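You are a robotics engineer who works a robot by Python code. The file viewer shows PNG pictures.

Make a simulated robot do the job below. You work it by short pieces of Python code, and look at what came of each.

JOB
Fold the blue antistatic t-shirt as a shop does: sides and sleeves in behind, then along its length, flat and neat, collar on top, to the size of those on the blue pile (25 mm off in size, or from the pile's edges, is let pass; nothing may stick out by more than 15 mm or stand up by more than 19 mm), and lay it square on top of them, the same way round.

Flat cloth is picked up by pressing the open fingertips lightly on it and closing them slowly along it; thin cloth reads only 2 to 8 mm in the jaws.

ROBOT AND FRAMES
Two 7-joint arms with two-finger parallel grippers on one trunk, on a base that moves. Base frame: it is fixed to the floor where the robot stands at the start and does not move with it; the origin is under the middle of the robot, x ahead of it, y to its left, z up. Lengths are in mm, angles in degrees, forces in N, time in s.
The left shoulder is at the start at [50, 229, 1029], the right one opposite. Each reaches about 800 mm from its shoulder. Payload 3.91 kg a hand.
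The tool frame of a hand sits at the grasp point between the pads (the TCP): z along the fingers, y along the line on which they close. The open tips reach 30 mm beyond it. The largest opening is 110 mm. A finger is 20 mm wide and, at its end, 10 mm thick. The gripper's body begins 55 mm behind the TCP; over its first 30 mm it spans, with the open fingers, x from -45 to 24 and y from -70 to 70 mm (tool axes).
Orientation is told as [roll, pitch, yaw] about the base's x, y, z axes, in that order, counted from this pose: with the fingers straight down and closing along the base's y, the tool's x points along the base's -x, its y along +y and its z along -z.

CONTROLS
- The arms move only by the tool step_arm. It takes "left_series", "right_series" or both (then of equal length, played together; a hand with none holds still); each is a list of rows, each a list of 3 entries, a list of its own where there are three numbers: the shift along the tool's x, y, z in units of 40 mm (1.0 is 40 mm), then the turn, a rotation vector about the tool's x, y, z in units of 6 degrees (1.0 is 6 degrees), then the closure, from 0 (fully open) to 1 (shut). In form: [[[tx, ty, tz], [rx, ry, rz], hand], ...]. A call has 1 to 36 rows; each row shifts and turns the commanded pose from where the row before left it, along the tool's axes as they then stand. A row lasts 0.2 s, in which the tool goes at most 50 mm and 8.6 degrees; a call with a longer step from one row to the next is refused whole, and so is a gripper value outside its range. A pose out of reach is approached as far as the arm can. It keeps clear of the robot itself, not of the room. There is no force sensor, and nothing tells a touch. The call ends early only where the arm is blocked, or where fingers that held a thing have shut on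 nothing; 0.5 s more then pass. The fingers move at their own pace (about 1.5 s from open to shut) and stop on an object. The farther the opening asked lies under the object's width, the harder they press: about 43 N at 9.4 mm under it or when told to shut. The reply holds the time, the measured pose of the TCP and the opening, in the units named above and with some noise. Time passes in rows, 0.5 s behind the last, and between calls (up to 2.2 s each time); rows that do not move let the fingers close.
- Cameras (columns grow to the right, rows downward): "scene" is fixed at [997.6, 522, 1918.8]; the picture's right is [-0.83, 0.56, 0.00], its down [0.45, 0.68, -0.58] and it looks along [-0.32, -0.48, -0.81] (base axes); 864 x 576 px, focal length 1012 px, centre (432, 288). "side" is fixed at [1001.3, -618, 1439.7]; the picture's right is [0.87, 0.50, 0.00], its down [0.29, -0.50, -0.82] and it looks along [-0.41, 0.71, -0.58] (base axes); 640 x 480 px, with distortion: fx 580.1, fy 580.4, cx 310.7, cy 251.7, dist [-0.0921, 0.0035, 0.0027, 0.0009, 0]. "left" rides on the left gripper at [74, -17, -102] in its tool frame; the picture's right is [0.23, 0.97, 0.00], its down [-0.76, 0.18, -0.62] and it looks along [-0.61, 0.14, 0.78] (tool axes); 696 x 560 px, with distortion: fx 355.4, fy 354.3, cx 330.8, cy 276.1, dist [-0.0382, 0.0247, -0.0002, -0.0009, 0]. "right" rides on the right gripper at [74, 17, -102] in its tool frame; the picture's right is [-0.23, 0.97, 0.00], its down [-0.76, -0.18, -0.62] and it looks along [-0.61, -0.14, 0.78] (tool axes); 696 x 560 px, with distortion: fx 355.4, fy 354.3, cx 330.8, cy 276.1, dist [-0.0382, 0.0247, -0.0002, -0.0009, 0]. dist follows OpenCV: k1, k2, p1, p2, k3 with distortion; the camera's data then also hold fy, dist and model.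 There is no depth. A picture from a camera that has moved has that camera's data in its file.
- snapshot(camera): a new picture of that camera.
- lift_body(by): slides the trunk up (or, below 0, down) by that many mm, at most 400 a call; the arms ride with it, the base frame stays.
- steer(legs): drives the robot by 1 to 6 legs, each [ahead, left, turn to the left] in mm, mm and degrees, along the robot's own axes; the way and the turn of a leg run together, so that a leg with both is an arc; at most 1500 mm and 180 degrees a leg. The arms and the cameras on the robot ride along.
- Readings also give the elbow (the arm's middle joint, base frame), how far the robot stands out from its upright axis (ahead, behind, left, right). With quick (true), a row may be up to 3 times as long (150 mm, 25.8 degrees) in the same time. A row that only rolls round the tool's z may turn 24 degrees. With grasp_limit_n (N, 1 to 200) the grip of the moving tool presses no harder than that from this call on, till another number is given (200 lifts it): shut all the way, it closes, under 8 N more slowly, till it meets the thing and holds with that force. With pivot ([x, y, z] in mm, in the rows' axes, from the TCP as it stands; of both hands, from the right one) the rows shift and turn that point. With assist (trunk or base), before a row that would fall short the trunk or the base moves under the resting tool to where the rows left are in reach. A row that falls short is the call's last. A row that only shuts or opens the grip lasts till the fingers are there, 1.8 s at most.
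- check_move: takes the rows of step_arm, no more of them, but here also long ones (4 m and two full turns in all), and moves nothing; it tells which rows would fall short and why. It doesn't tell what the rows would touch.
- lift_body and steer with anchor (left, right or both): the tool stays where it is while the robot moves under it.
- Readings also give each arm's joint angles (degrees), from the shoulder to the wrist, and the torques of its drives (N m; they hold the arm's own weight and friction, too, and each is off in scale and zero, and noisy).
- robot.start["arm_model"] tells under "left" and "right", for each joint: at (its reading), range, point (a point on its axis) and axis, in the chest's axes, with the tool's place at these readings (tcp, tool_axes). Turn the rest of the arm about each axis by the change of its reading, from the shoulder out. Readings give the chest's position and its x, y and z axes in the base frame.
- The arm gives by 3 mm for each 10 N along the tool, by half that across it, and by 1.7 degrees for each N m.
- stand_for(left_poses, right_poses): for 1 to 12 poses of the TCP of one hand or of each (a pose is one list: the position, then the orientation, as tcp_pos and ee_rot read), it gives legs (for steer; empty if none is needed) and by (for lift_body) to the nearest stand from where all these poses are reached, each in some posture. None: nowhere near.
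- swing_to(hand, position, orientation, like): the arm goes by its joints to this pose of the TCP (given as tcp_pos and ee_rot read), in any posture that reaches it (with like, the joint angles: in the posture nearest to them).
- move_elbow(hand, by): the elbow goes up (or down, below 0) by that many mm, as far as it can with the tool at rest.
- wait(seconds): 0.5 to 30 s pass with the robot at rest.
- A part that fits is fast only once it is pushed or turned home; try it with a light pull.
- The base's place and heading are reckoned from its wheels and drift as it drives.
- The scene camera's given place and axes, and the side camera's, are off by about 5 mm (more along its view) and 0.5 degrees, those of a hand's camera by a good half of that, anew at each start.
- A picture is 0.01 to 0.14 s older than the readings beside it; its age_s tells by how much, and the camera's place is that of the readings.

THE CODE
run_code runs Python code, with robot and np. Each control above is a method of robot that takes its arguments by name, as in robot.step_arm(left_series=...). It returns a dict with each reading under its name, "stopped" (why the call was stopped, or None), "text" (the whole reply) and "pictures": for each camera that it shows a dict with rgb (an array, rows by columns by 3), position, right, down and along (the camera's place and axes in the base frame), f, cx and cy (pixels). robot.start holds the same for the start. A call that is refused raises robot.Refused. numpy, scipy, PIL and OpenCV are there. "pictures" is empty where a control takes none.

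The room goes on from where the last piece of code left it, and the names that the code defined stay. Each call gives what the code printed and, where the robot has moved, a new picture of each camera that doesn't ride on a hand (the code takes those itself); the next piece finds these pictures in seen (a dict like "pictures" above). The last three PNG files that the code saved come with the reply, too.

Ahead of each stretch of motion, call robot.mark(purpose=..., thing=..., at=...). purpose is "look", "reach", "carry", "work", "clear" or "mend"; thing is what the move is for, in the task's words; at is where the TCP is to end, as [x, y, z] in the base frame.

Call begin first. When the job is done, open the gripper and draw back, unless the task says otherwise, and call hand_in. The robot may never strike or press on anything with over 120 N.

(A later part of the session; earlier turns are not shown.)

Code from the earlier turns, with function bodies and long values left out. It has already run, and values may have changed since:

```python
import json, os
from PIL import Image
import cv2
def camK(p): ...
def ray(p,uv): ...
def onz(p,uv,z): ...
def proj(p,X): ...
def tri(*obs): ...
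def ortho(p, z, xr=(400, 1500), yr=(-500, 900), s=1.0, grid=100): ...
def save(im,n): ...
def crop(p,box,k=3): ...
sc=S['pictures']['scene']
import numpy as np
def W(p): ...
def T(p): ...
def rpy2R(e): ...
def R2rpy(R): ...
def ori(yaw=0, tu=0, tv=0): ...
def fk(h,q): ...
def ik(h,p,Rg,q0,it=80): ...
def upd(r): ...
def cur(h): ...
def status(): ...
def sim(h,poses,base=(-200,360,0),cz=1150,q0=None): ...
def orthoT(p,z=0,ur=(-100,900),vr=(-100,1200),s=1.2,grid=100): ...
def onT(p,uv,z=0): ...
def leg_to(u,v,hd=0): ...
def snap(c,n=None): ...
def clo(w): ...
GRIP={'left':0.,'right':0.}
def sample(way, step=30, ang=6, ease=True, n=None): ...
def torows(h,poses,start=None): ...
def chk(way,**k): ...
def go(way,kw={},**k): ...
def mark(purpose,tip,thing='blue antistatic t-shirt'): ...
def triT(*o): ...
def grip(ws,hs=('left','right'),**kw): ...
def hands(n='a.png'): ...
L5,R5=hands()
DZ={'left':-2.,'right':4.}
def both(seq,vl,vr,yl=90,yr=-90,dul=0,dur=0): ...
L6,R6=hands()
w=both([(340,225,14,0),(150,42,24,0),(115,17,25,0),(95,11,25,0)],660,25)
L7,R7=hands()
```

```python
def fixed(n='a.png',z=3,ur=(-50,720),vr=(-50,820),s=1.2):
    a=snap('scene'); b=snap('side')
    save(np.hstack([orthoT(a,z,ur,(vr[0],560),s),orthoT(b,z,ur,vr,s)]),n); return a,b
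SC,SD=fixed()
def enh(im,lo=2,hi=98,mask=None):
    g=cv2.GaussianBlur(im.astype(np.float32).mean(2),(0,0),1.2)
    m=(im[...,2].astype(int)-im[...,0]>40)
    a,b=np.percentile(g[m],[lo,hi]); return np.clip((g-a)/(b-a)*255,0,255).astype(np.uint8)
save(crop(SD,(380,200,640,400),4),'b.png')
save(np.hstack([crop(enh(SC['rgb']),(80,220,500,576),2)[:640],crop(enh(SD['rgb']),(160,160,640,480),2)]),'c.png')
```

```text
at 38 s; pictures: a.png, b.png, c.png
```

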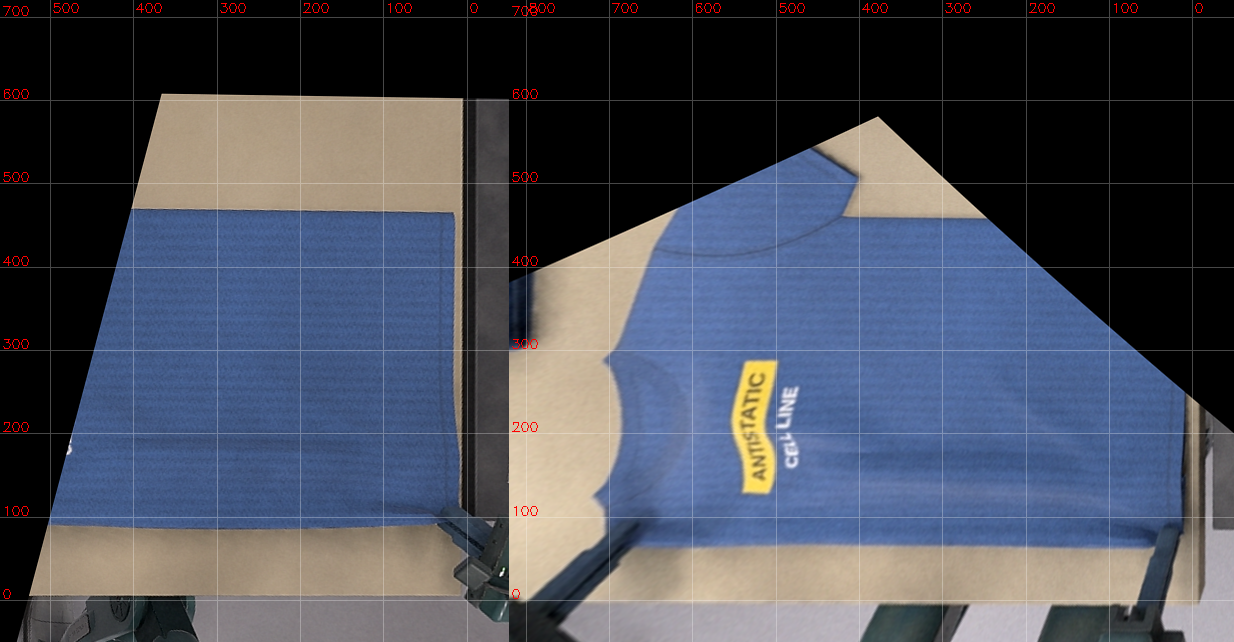

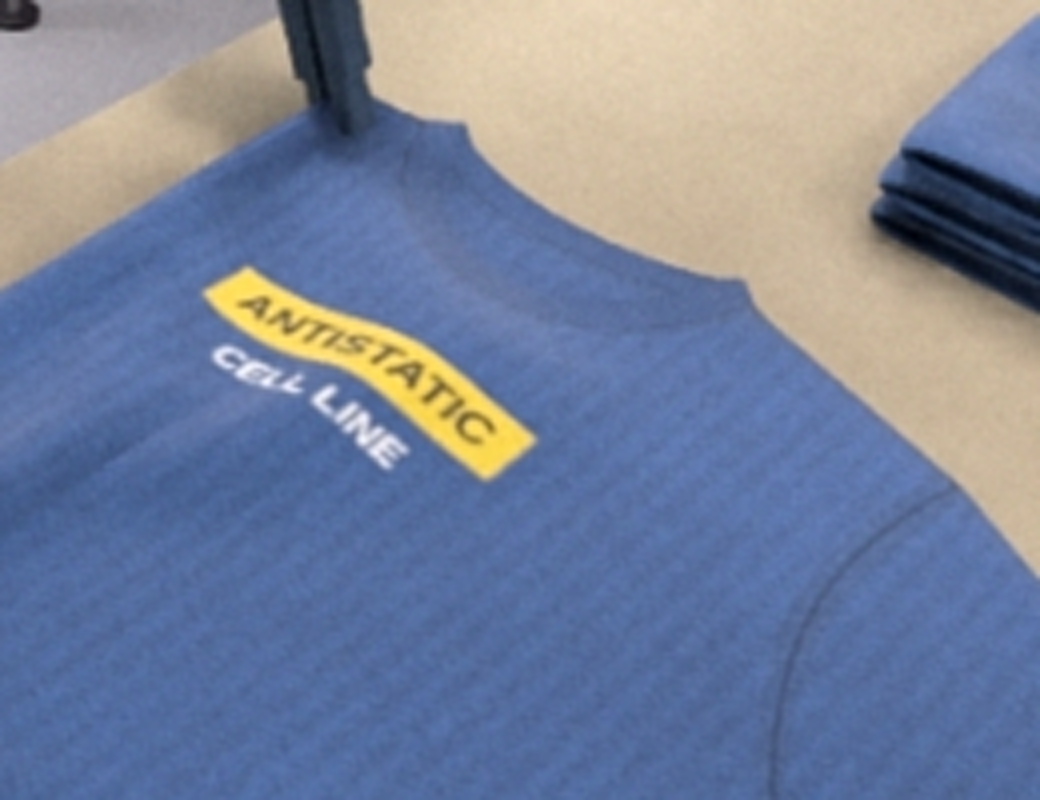

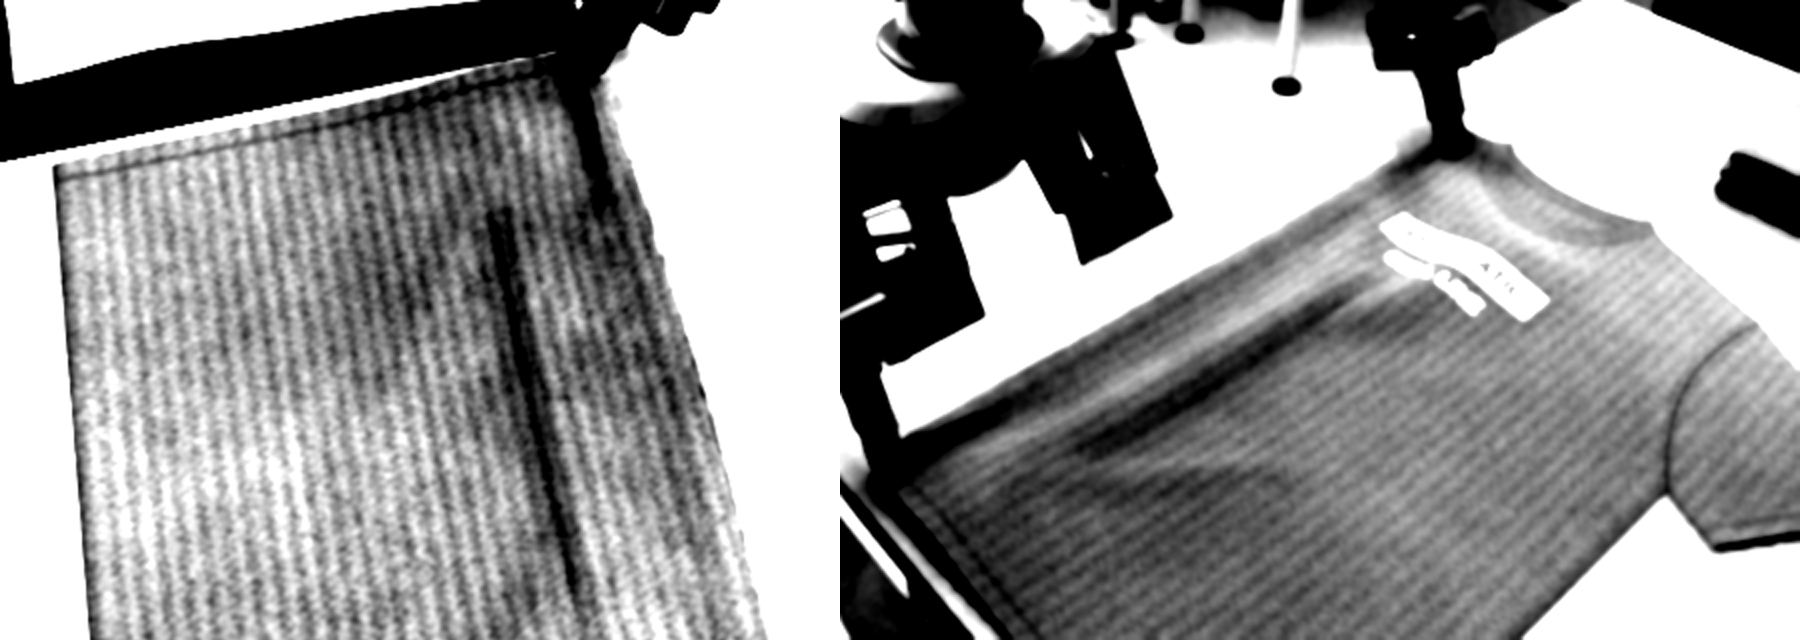

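```python
print(sorted(os.listdir('pics'))[-30:])
save(crop(L6,(160,0,460,260),4),'a.png')
save(crop(L7,(0,0,460,300),3),'b.png')
save(crop(SD,(150,330,330,480),6),'c.png')
```

```text
['028_side.json', '028_side.png', '030_left.json', '030_left.png', '031_right.json', '031_right.png', '032_scene.json', '032_scene.png', '032_side.json', '032_side.png', '034_left.json', '034_left.png', '035_right.json', '035_right.png', '036_scene.json', '036_scene.png', '036_side.json', '036_side.png', '039_left.json', '039_left.png', '040_right.json', '040_right.png', '041_scene.json', '041_scene.png', '041_side.json', '041_side.png', '042_scene.json', '042_scene.png', '043_side.json', '043_side.png']
at 38 s; pictures: a.png, b.png, c.png
```

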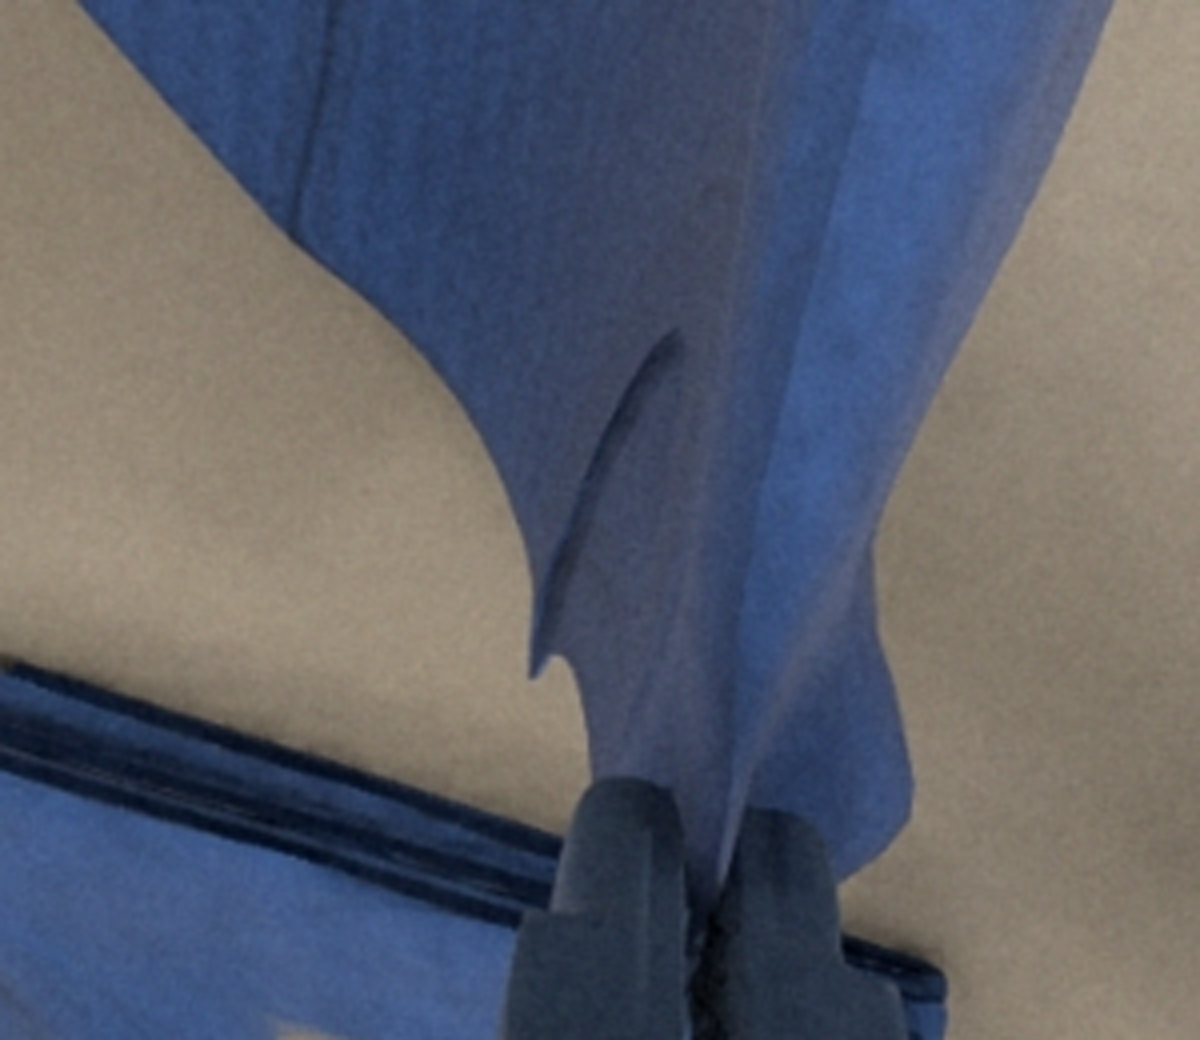

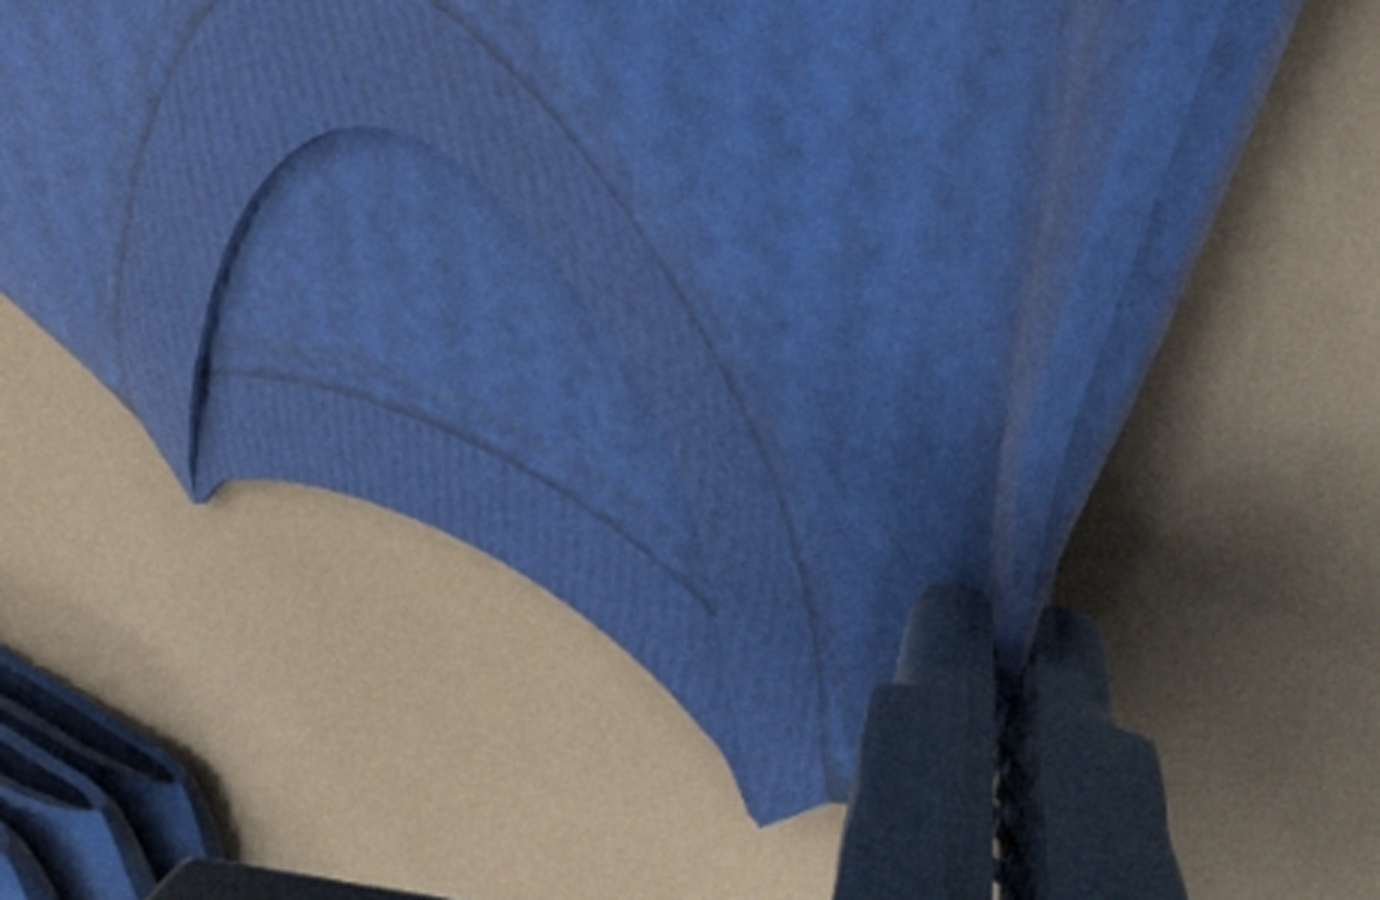

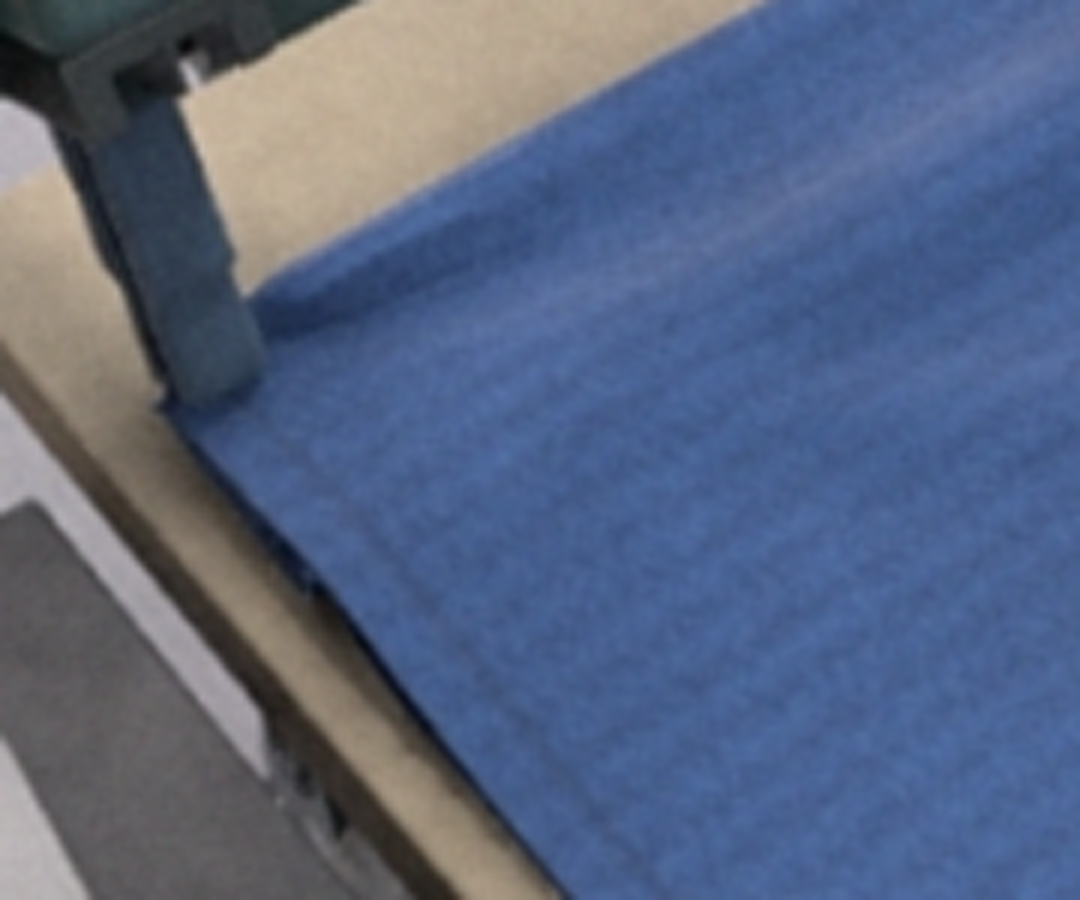

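```python
def load(n):
    d=json.load(open(f'pics/{n}.json')); d['rgb']=np.array(Image.open(f'pics/{n}.png').convert('RGB')); return d
a=load('036_scene'); b=load('036_side'); print({k:v for k,v in a.items() if k!='rgb'})
save(np.hstack([crop(a,(20,150,260,576),2),crop(a,(130,434,290,576),6)]),'a.png')
save(crop(b,(270,350,400,480),7),'b.png')
for z in (0,20,40,60): print(z,onT(sc,(216,530),z),onT(sc,(200,526),z),onT(sc,(170,283),z))
```

```text
{'position': [997.6, 522.0, 1918.8], 'right': [-0.83, 0.5578, 0.0], 'down': [0.4542, 0.6757, -0.5806], 'along': [-0.3239, -0.4819, -0.8142], 'f': 1012.4, 'cx': 432.0, 'cy': 288.0, 'age_s': 0.099}
0 [365.5 373.9   0. ] [382.8 364.2   0. ] [378.1   5.    0. ]
20 [363.2 382.8  20. ] [380.2 373.4  20. ] [375.6  20.6  20. ]
40 [360.9 391.8  40. ] [377.7 382.5  40. ] [373.1  36.1  40. ]
60 [358.7 400.8  60. ] [375.1 391.7  60. ] [370.7  51.7  60. ]
at 38 s; pictures: a.png, b.png
```

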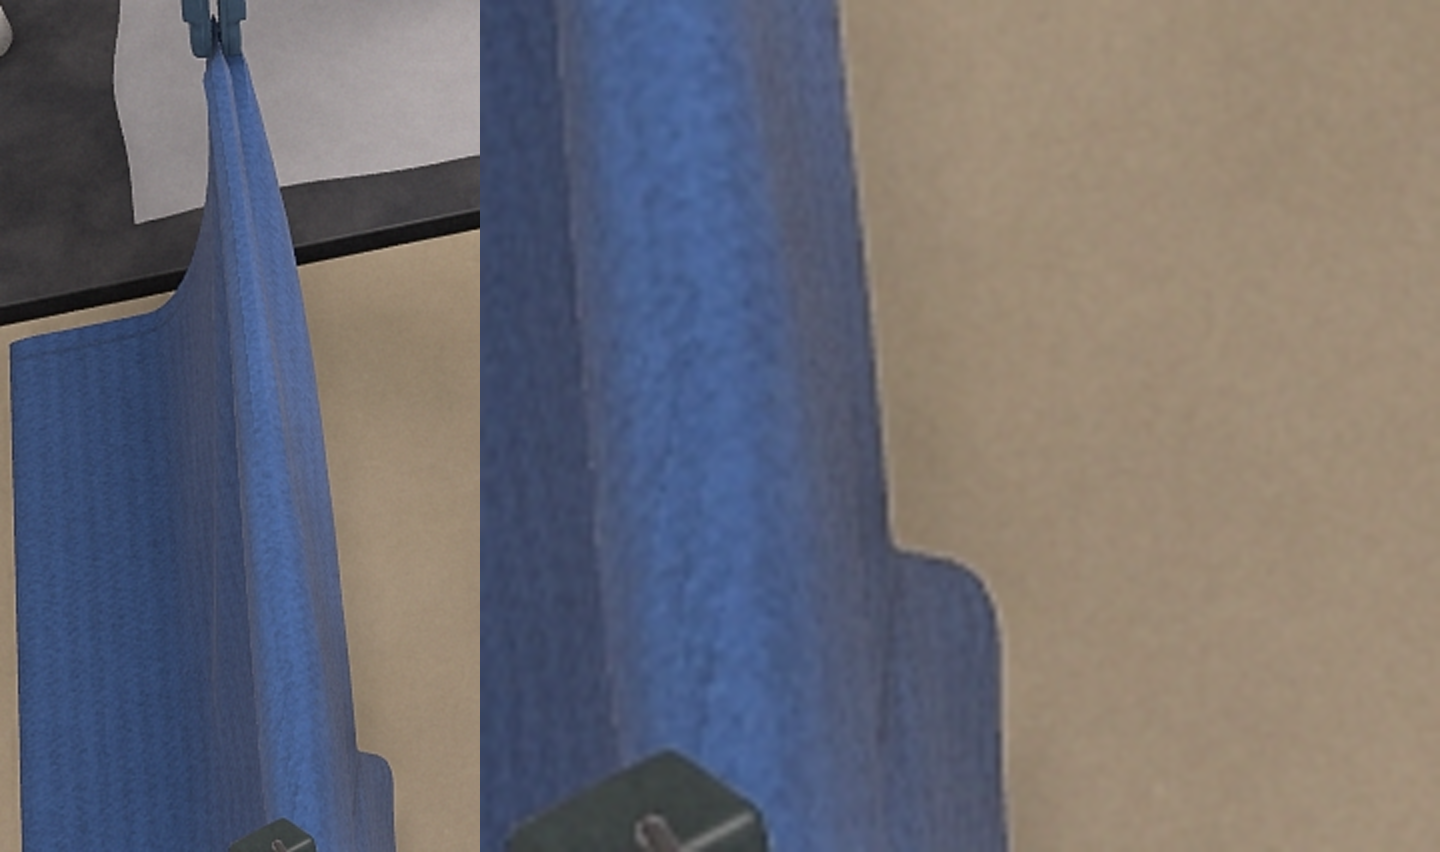

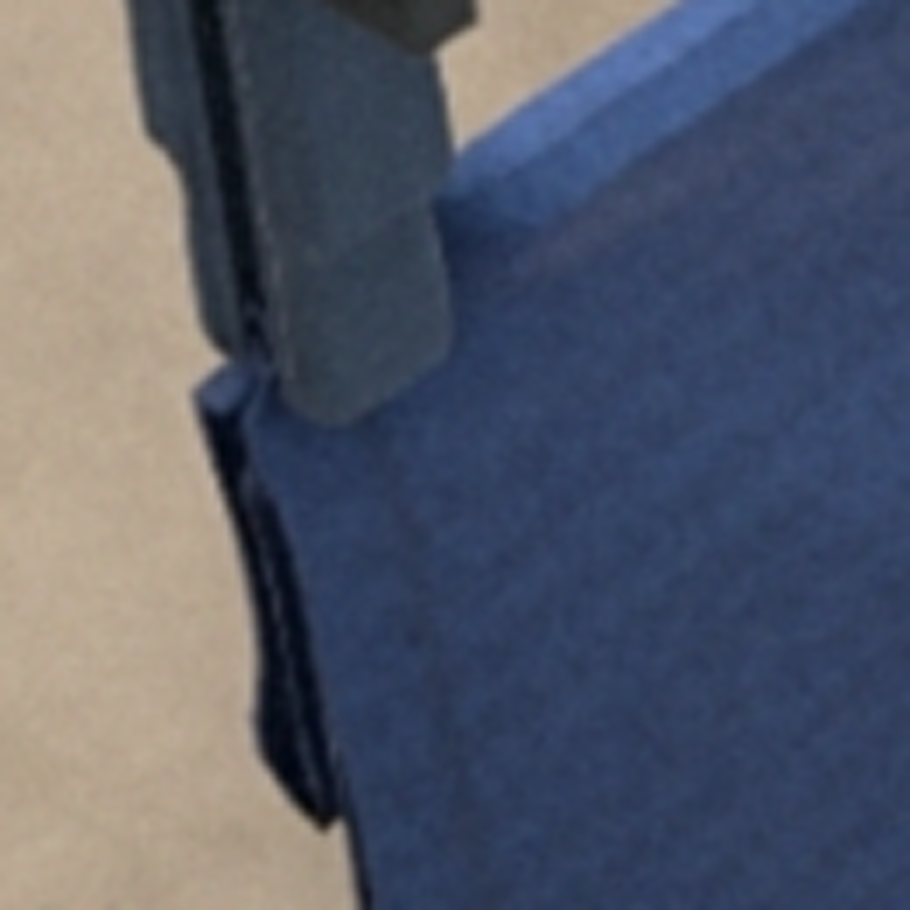

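```python
mark('clear',(80,660,50))
r=go(both([(94.5,13,25,14),(93,16,25,26),(80,50,22,40)],659,26),step=6,ease=False)
mark('reach',(346,660,0))
r=go(both([(110,85,15,50),(280,85,3,50),(346,45,0,50)],659,28),step=30)
L8,R8=hands('b.png')
SC,SD=fixed('c.png')
save(np.hstack([orthoT(L8,2,(150,520),(560,800),0.5,50),orthoT(R8,2,(150,520),(-100,140),0.5,50)]),'a.png')
```

```text
left tip [ 86.3 659.9  34.5] z [ 0.4   0.   -0.92] -x [0. 1. 0.] w 35.6 q [93.0, 89.3, -125.4, 143.9, -140.1, 61.3, -21.3] tq [4.85, -1.25, 3.89, 0.92, -0.47, -0.14, 0.25] elb [-160.  893.  340.]
right tip [84.7 25.6 43. ] z [ 0.4  -0.   -0.92] -x [-0.01 -1.    0.  ] w 36.4 q [93.9, 94.9, -122.8, 143.0, -135.1, 60.3, -29.6] tq [2.1, 0.36, 6.56, 3.06, -0.49, -0.29, 0.05] elb [-194. -186.  339.]
chest [-233.   354.2  350.2] base [382.9, 182.3, -19.3] t 40.0 stopped None
left tip [346.4 659.4  42.5] z [ 0. -0. -1.] -x [-0.  1. -0.] w 50.2 q [88.9, 38.4, -106.2, 62.9, -82.7, 74.5, -66.1] tq [15.81, -0.83, 5.19, -2.07, -0.13, -0.1, 0.18] elb [ 73. 760. 340.]
right tip [345.5  28.6  47.9] z [-0.    0.01 -1.  ] -x [ 0.   -1.   -0.01] w 50.4 q [89.4, 39.3, -106.4, 61.3, -81.8, 75.0, -69.4] tq [11.58, 0.78, 7.57, -0.85, -0.13, -0.11, 0.07] elb [ 67. -57. 342.]
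chest [-233.3  354.3  350.4] base [382.8, 182.3, -19.3] t 42.9 stopped None
at 43 s; pictures: scene, side, b.png, c.png, a.png
```

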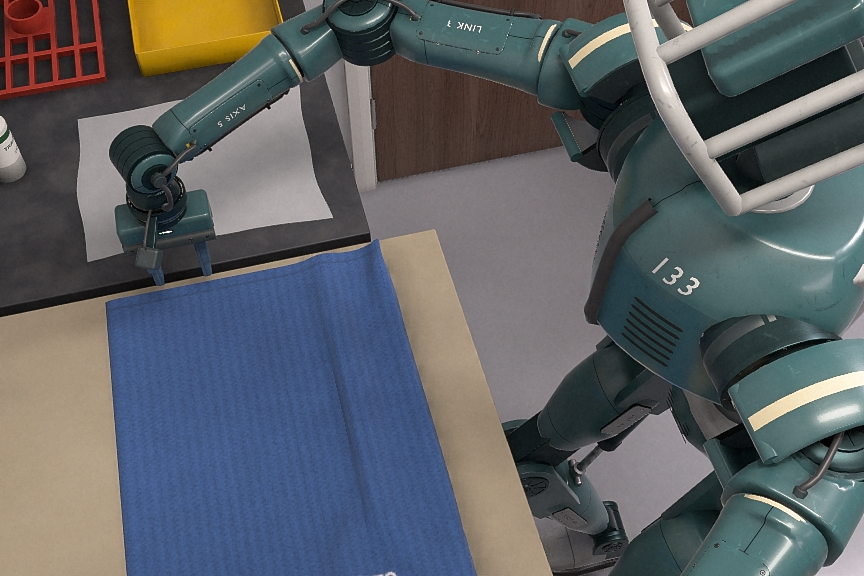

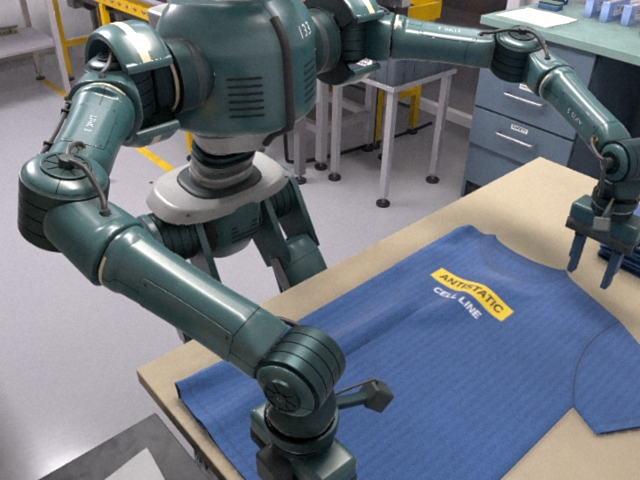

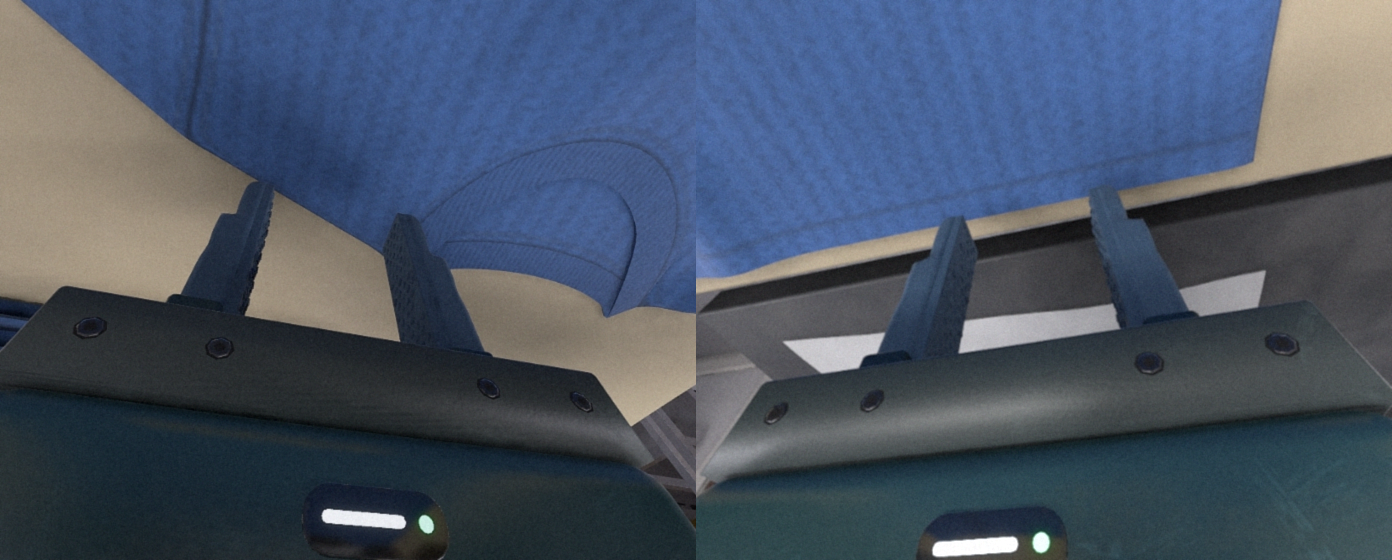

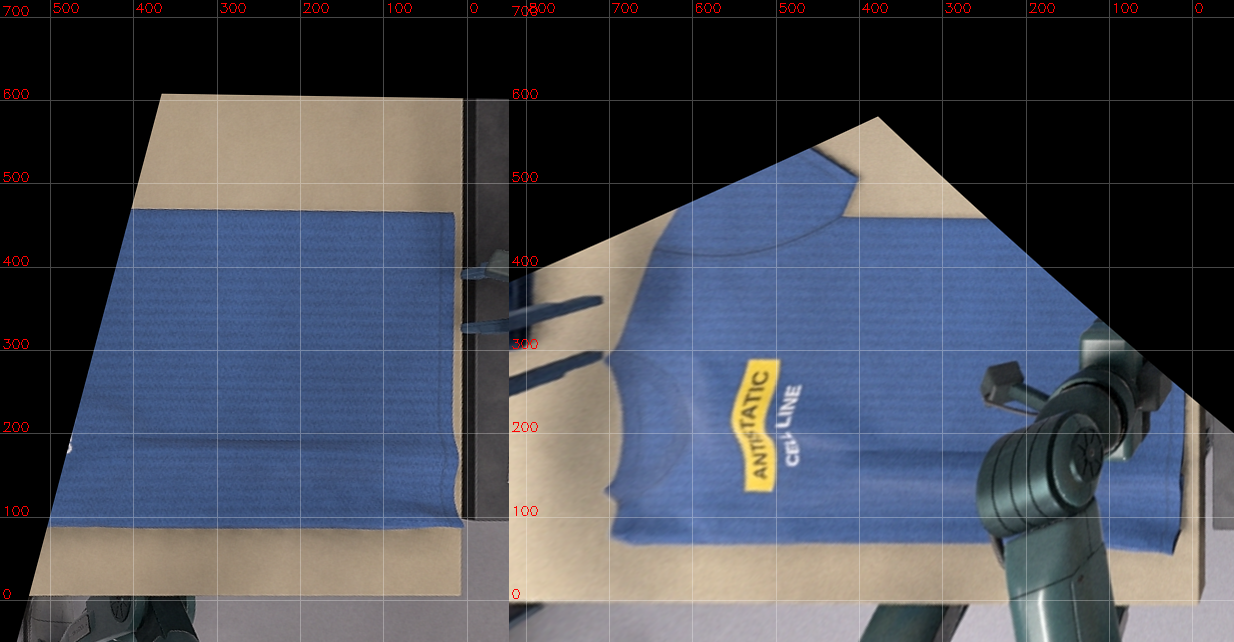

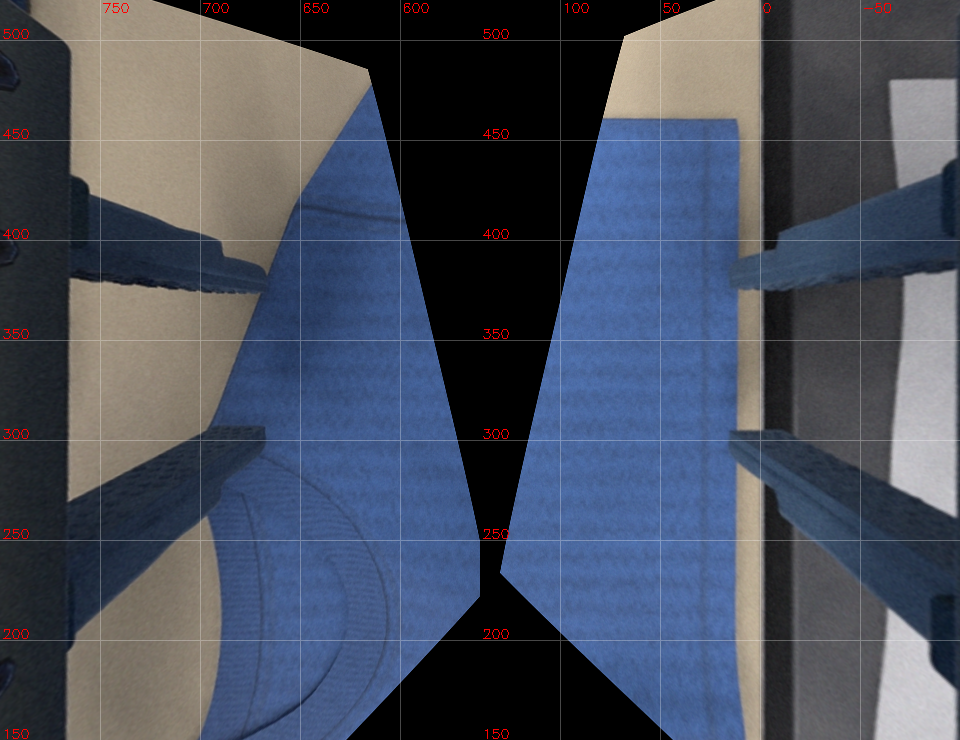

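```python
save(np.hstack([crop(SD,(160,350,260,480),6),crop(SC,(290,220,410,350),6)]),'a.png')
save(crop(SD,(400,205,600,335),5),'b.png')
print(triT((SC,(378,239)),(SD,(176,382))))
print(triT((L8,(606,317)),(SD,(494,234))))
print(triT((L8,(191,139)),(SD,(620,322))))
```

```text
(array([85.4, 19.6, 28.3]), [6.5, 6.5])
(array([124.6, 718.1,  -6.9]), [1.1, 1.1])
(array([420.3, 658.1,  -8.2]), [1.8, 1.8])
at 43 s; pictures: a.png, b.png
```

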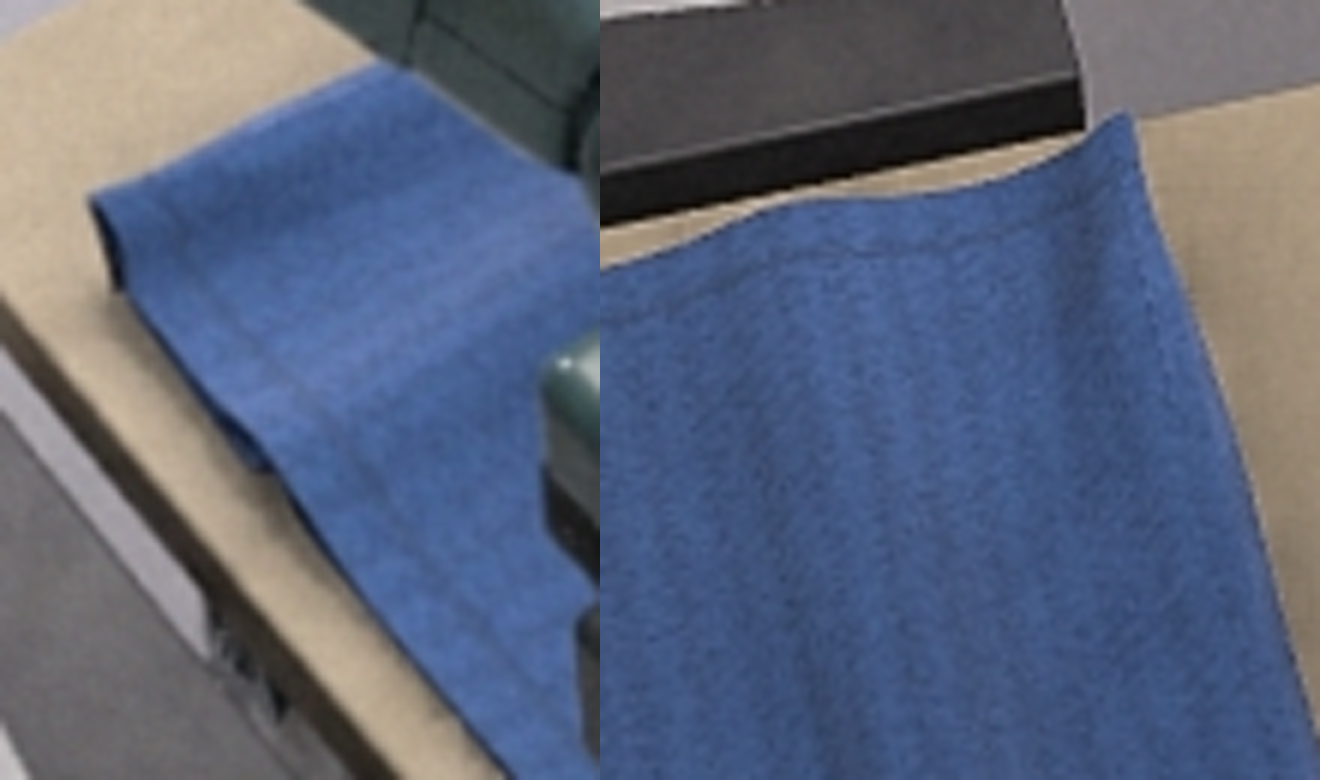

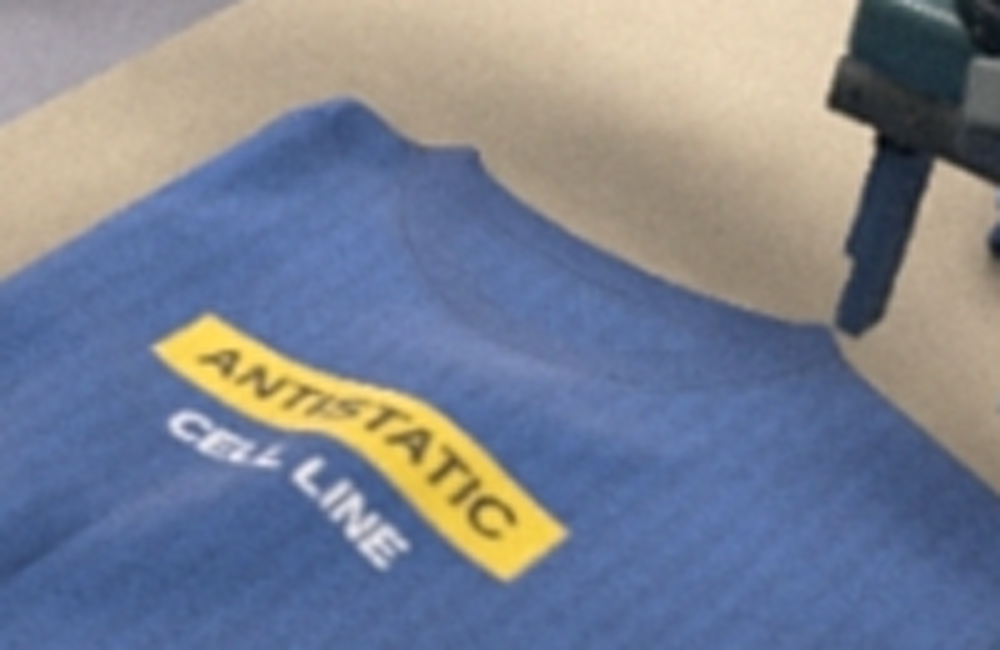

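```python
CMD={}
def go(way,kw={},usecmd=False,**k):
    o=sample(way,**k)
    r=upd(robot.step_arm(**{h+'_series':torows(h,o[h],CMD.get(h) if usecmd else None) for h in o},**kw))
    for h in o: GRIP[h]=o[h][-1][2]; CMD[h]=(o[h][-1][0],o[h][-1][1])
    if r['stopped'] or 'short' in r['text']: print('NOTE',r['stopped'],[l for l in r['text'].split('\n') if 'short' in l])
    status(); return r
r=go({'left':[((346,659,-5.5),ori(90),clo(48))],'right':[((345,28,0),ori(-90),clo(48))]},step=10)
```

```text
left tip [345.6 659.3  -2.7] z [-0.  0. -1.] -x [-0.  1.  0.] w 47.2 q [83.8, 36.0, -106.6, 58.8, -83.8, 70.3, -67.3] tq [12.99, -0.58, 3.65, -2.05, -0.04, -0.25, 0.21] elb [ 78. 749. 317.]
right tip [345.7  27.4   4.5] z [ 0. -0. -1.] -x [ 0. -1.  0.] w 47.5 q [84.5, 37.4, -106.8, 57.9, -83.1, 70.6, -70.1] tq [7.38, 0.16, 4.7, -0.6, 0.07, -0.05, -0.05] elb [ 72. -49. 320.]
chest [-234.   354.3  350.9] base [382.9, 182.3, -19.3] t 44.5 stopped None
at 45 s; pictures: scene, side
```

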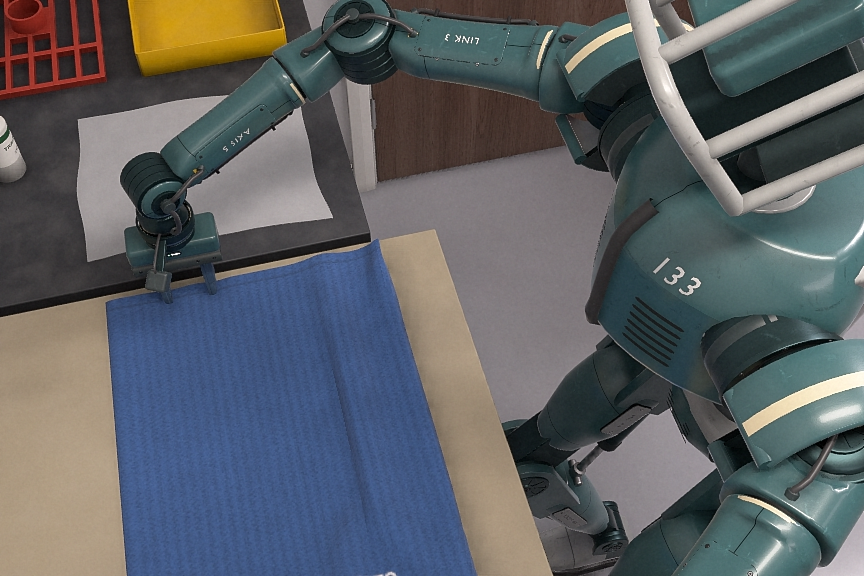

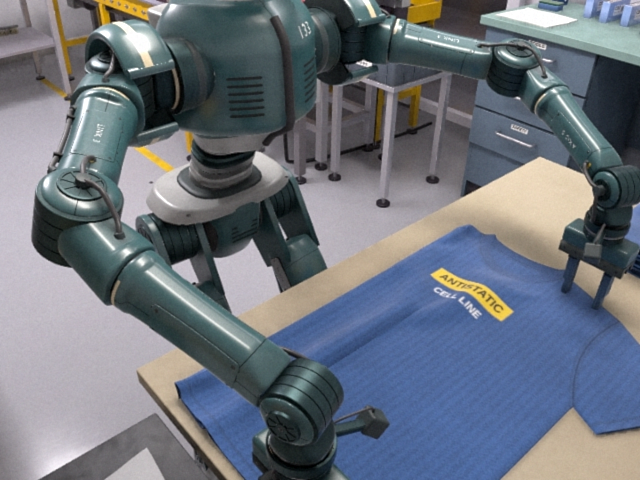

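```python
def pinch(w0,wend,dirs,n=12,frac=0.5,tail=3):
    ser={}
    for h,d in dirs.items():
        p,R=CMD[h]; d=np.array(d,float); poses=[]
        for i in range(1,n+1):
            w=w0+(wend-w0)*i/n; poses.append((p+d*(w0-w)*frac,R,clo(w)))
        rows=torows(h,poses,CMD[h]); rows+=[[[0,0,0],[0,0,0],1.0]]
        ser[h+'_series']=rows; CMD[h]=(poses[-1][0],R); GRIP[h]=1.0
    r=upd(robot.step_arm(**ser))
    if r['stopped']: print('STOPPED',r['stopped'])
    status(); return r
r=pinch(48,4,{'left':(-1,0,0),'right':(-1,0,0)})
L9,R9=hands()
```

```text
left tip [324.8 658.5  -2.7] z [ 0.  0. -1.] -x [0.01 1.   0.  ] w 4.0 q [84.7, 40.3, -107.4, 67.5, -85.9, 69.2, -63.1] tq [12.62, 0.41, 3.52, -1.84, -0.04, 0.18, 0.22] elb [ 65. 768. 322.]
right tip [325.6  28.7   4.5] z [ 0.01 -0.   -1.  ] -x [ 0. -1.  0.] w 3.6 q [85.5, 41.5, -107.5, 66.1, -84.9, 69.8, -66.0] tq [7.66, 0.52, 3.97, -0.54, 0.04, 0.2, 0.04] elb [ 59. -67. 325.]
chest [-233.9  354.4  350.6] base [382.8, 182.3, -19.3] t 47.8 stopped None
at 48 s; pictures: scene, side, a.png
```

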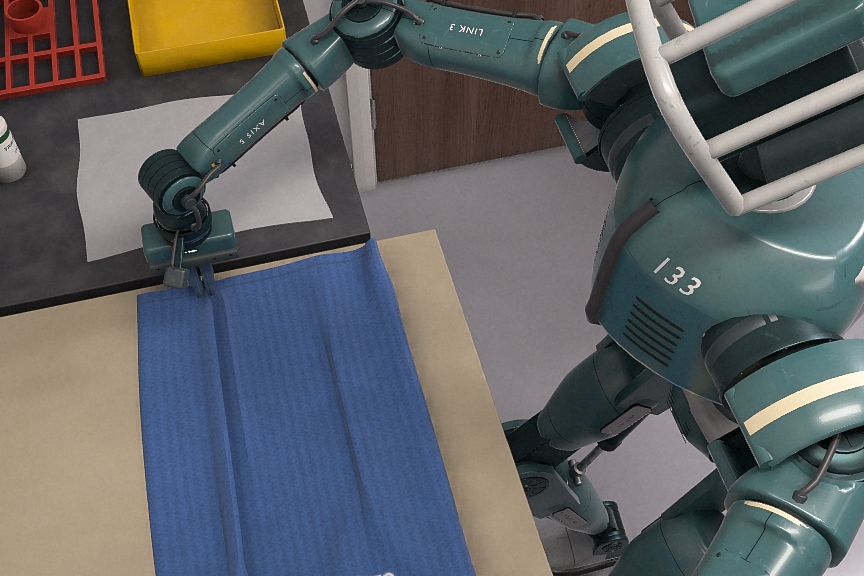

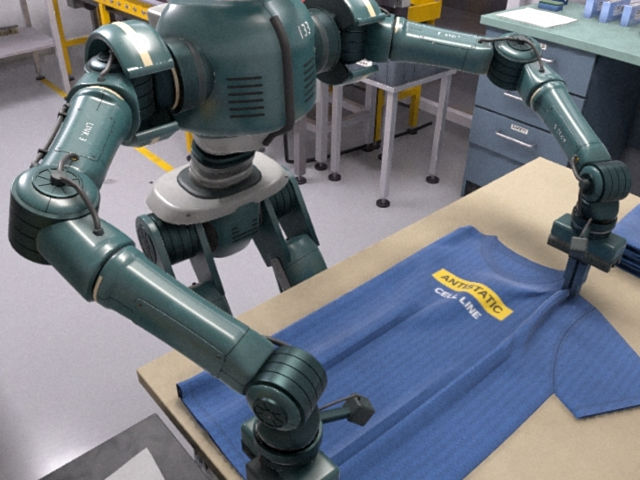

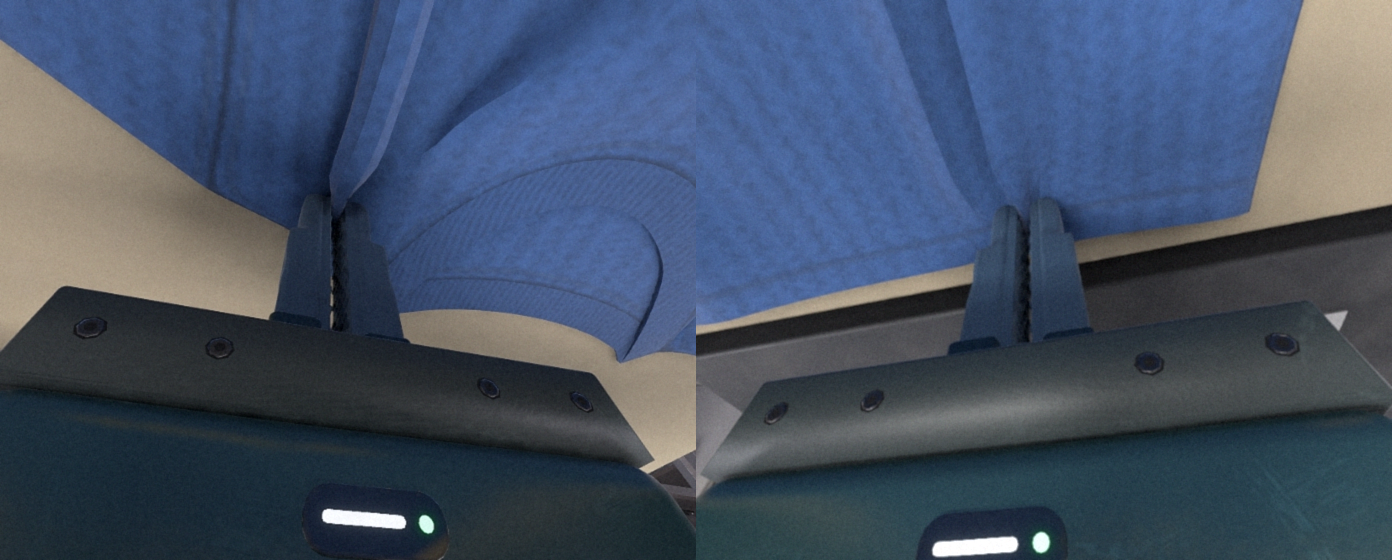

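```python
save(np.hstack([crop(R9,(230,120,430,340),4),crop(R5,(230,120,430,340),4)]),'a.png')
save(np.hstack([crop(seen['scene'],(120,240,280,400),5),crop(load('032_scene'),(200,220,360,380),5)]),'b.png')
```

```text
at 48 s; pictures: a.png, b.png
```

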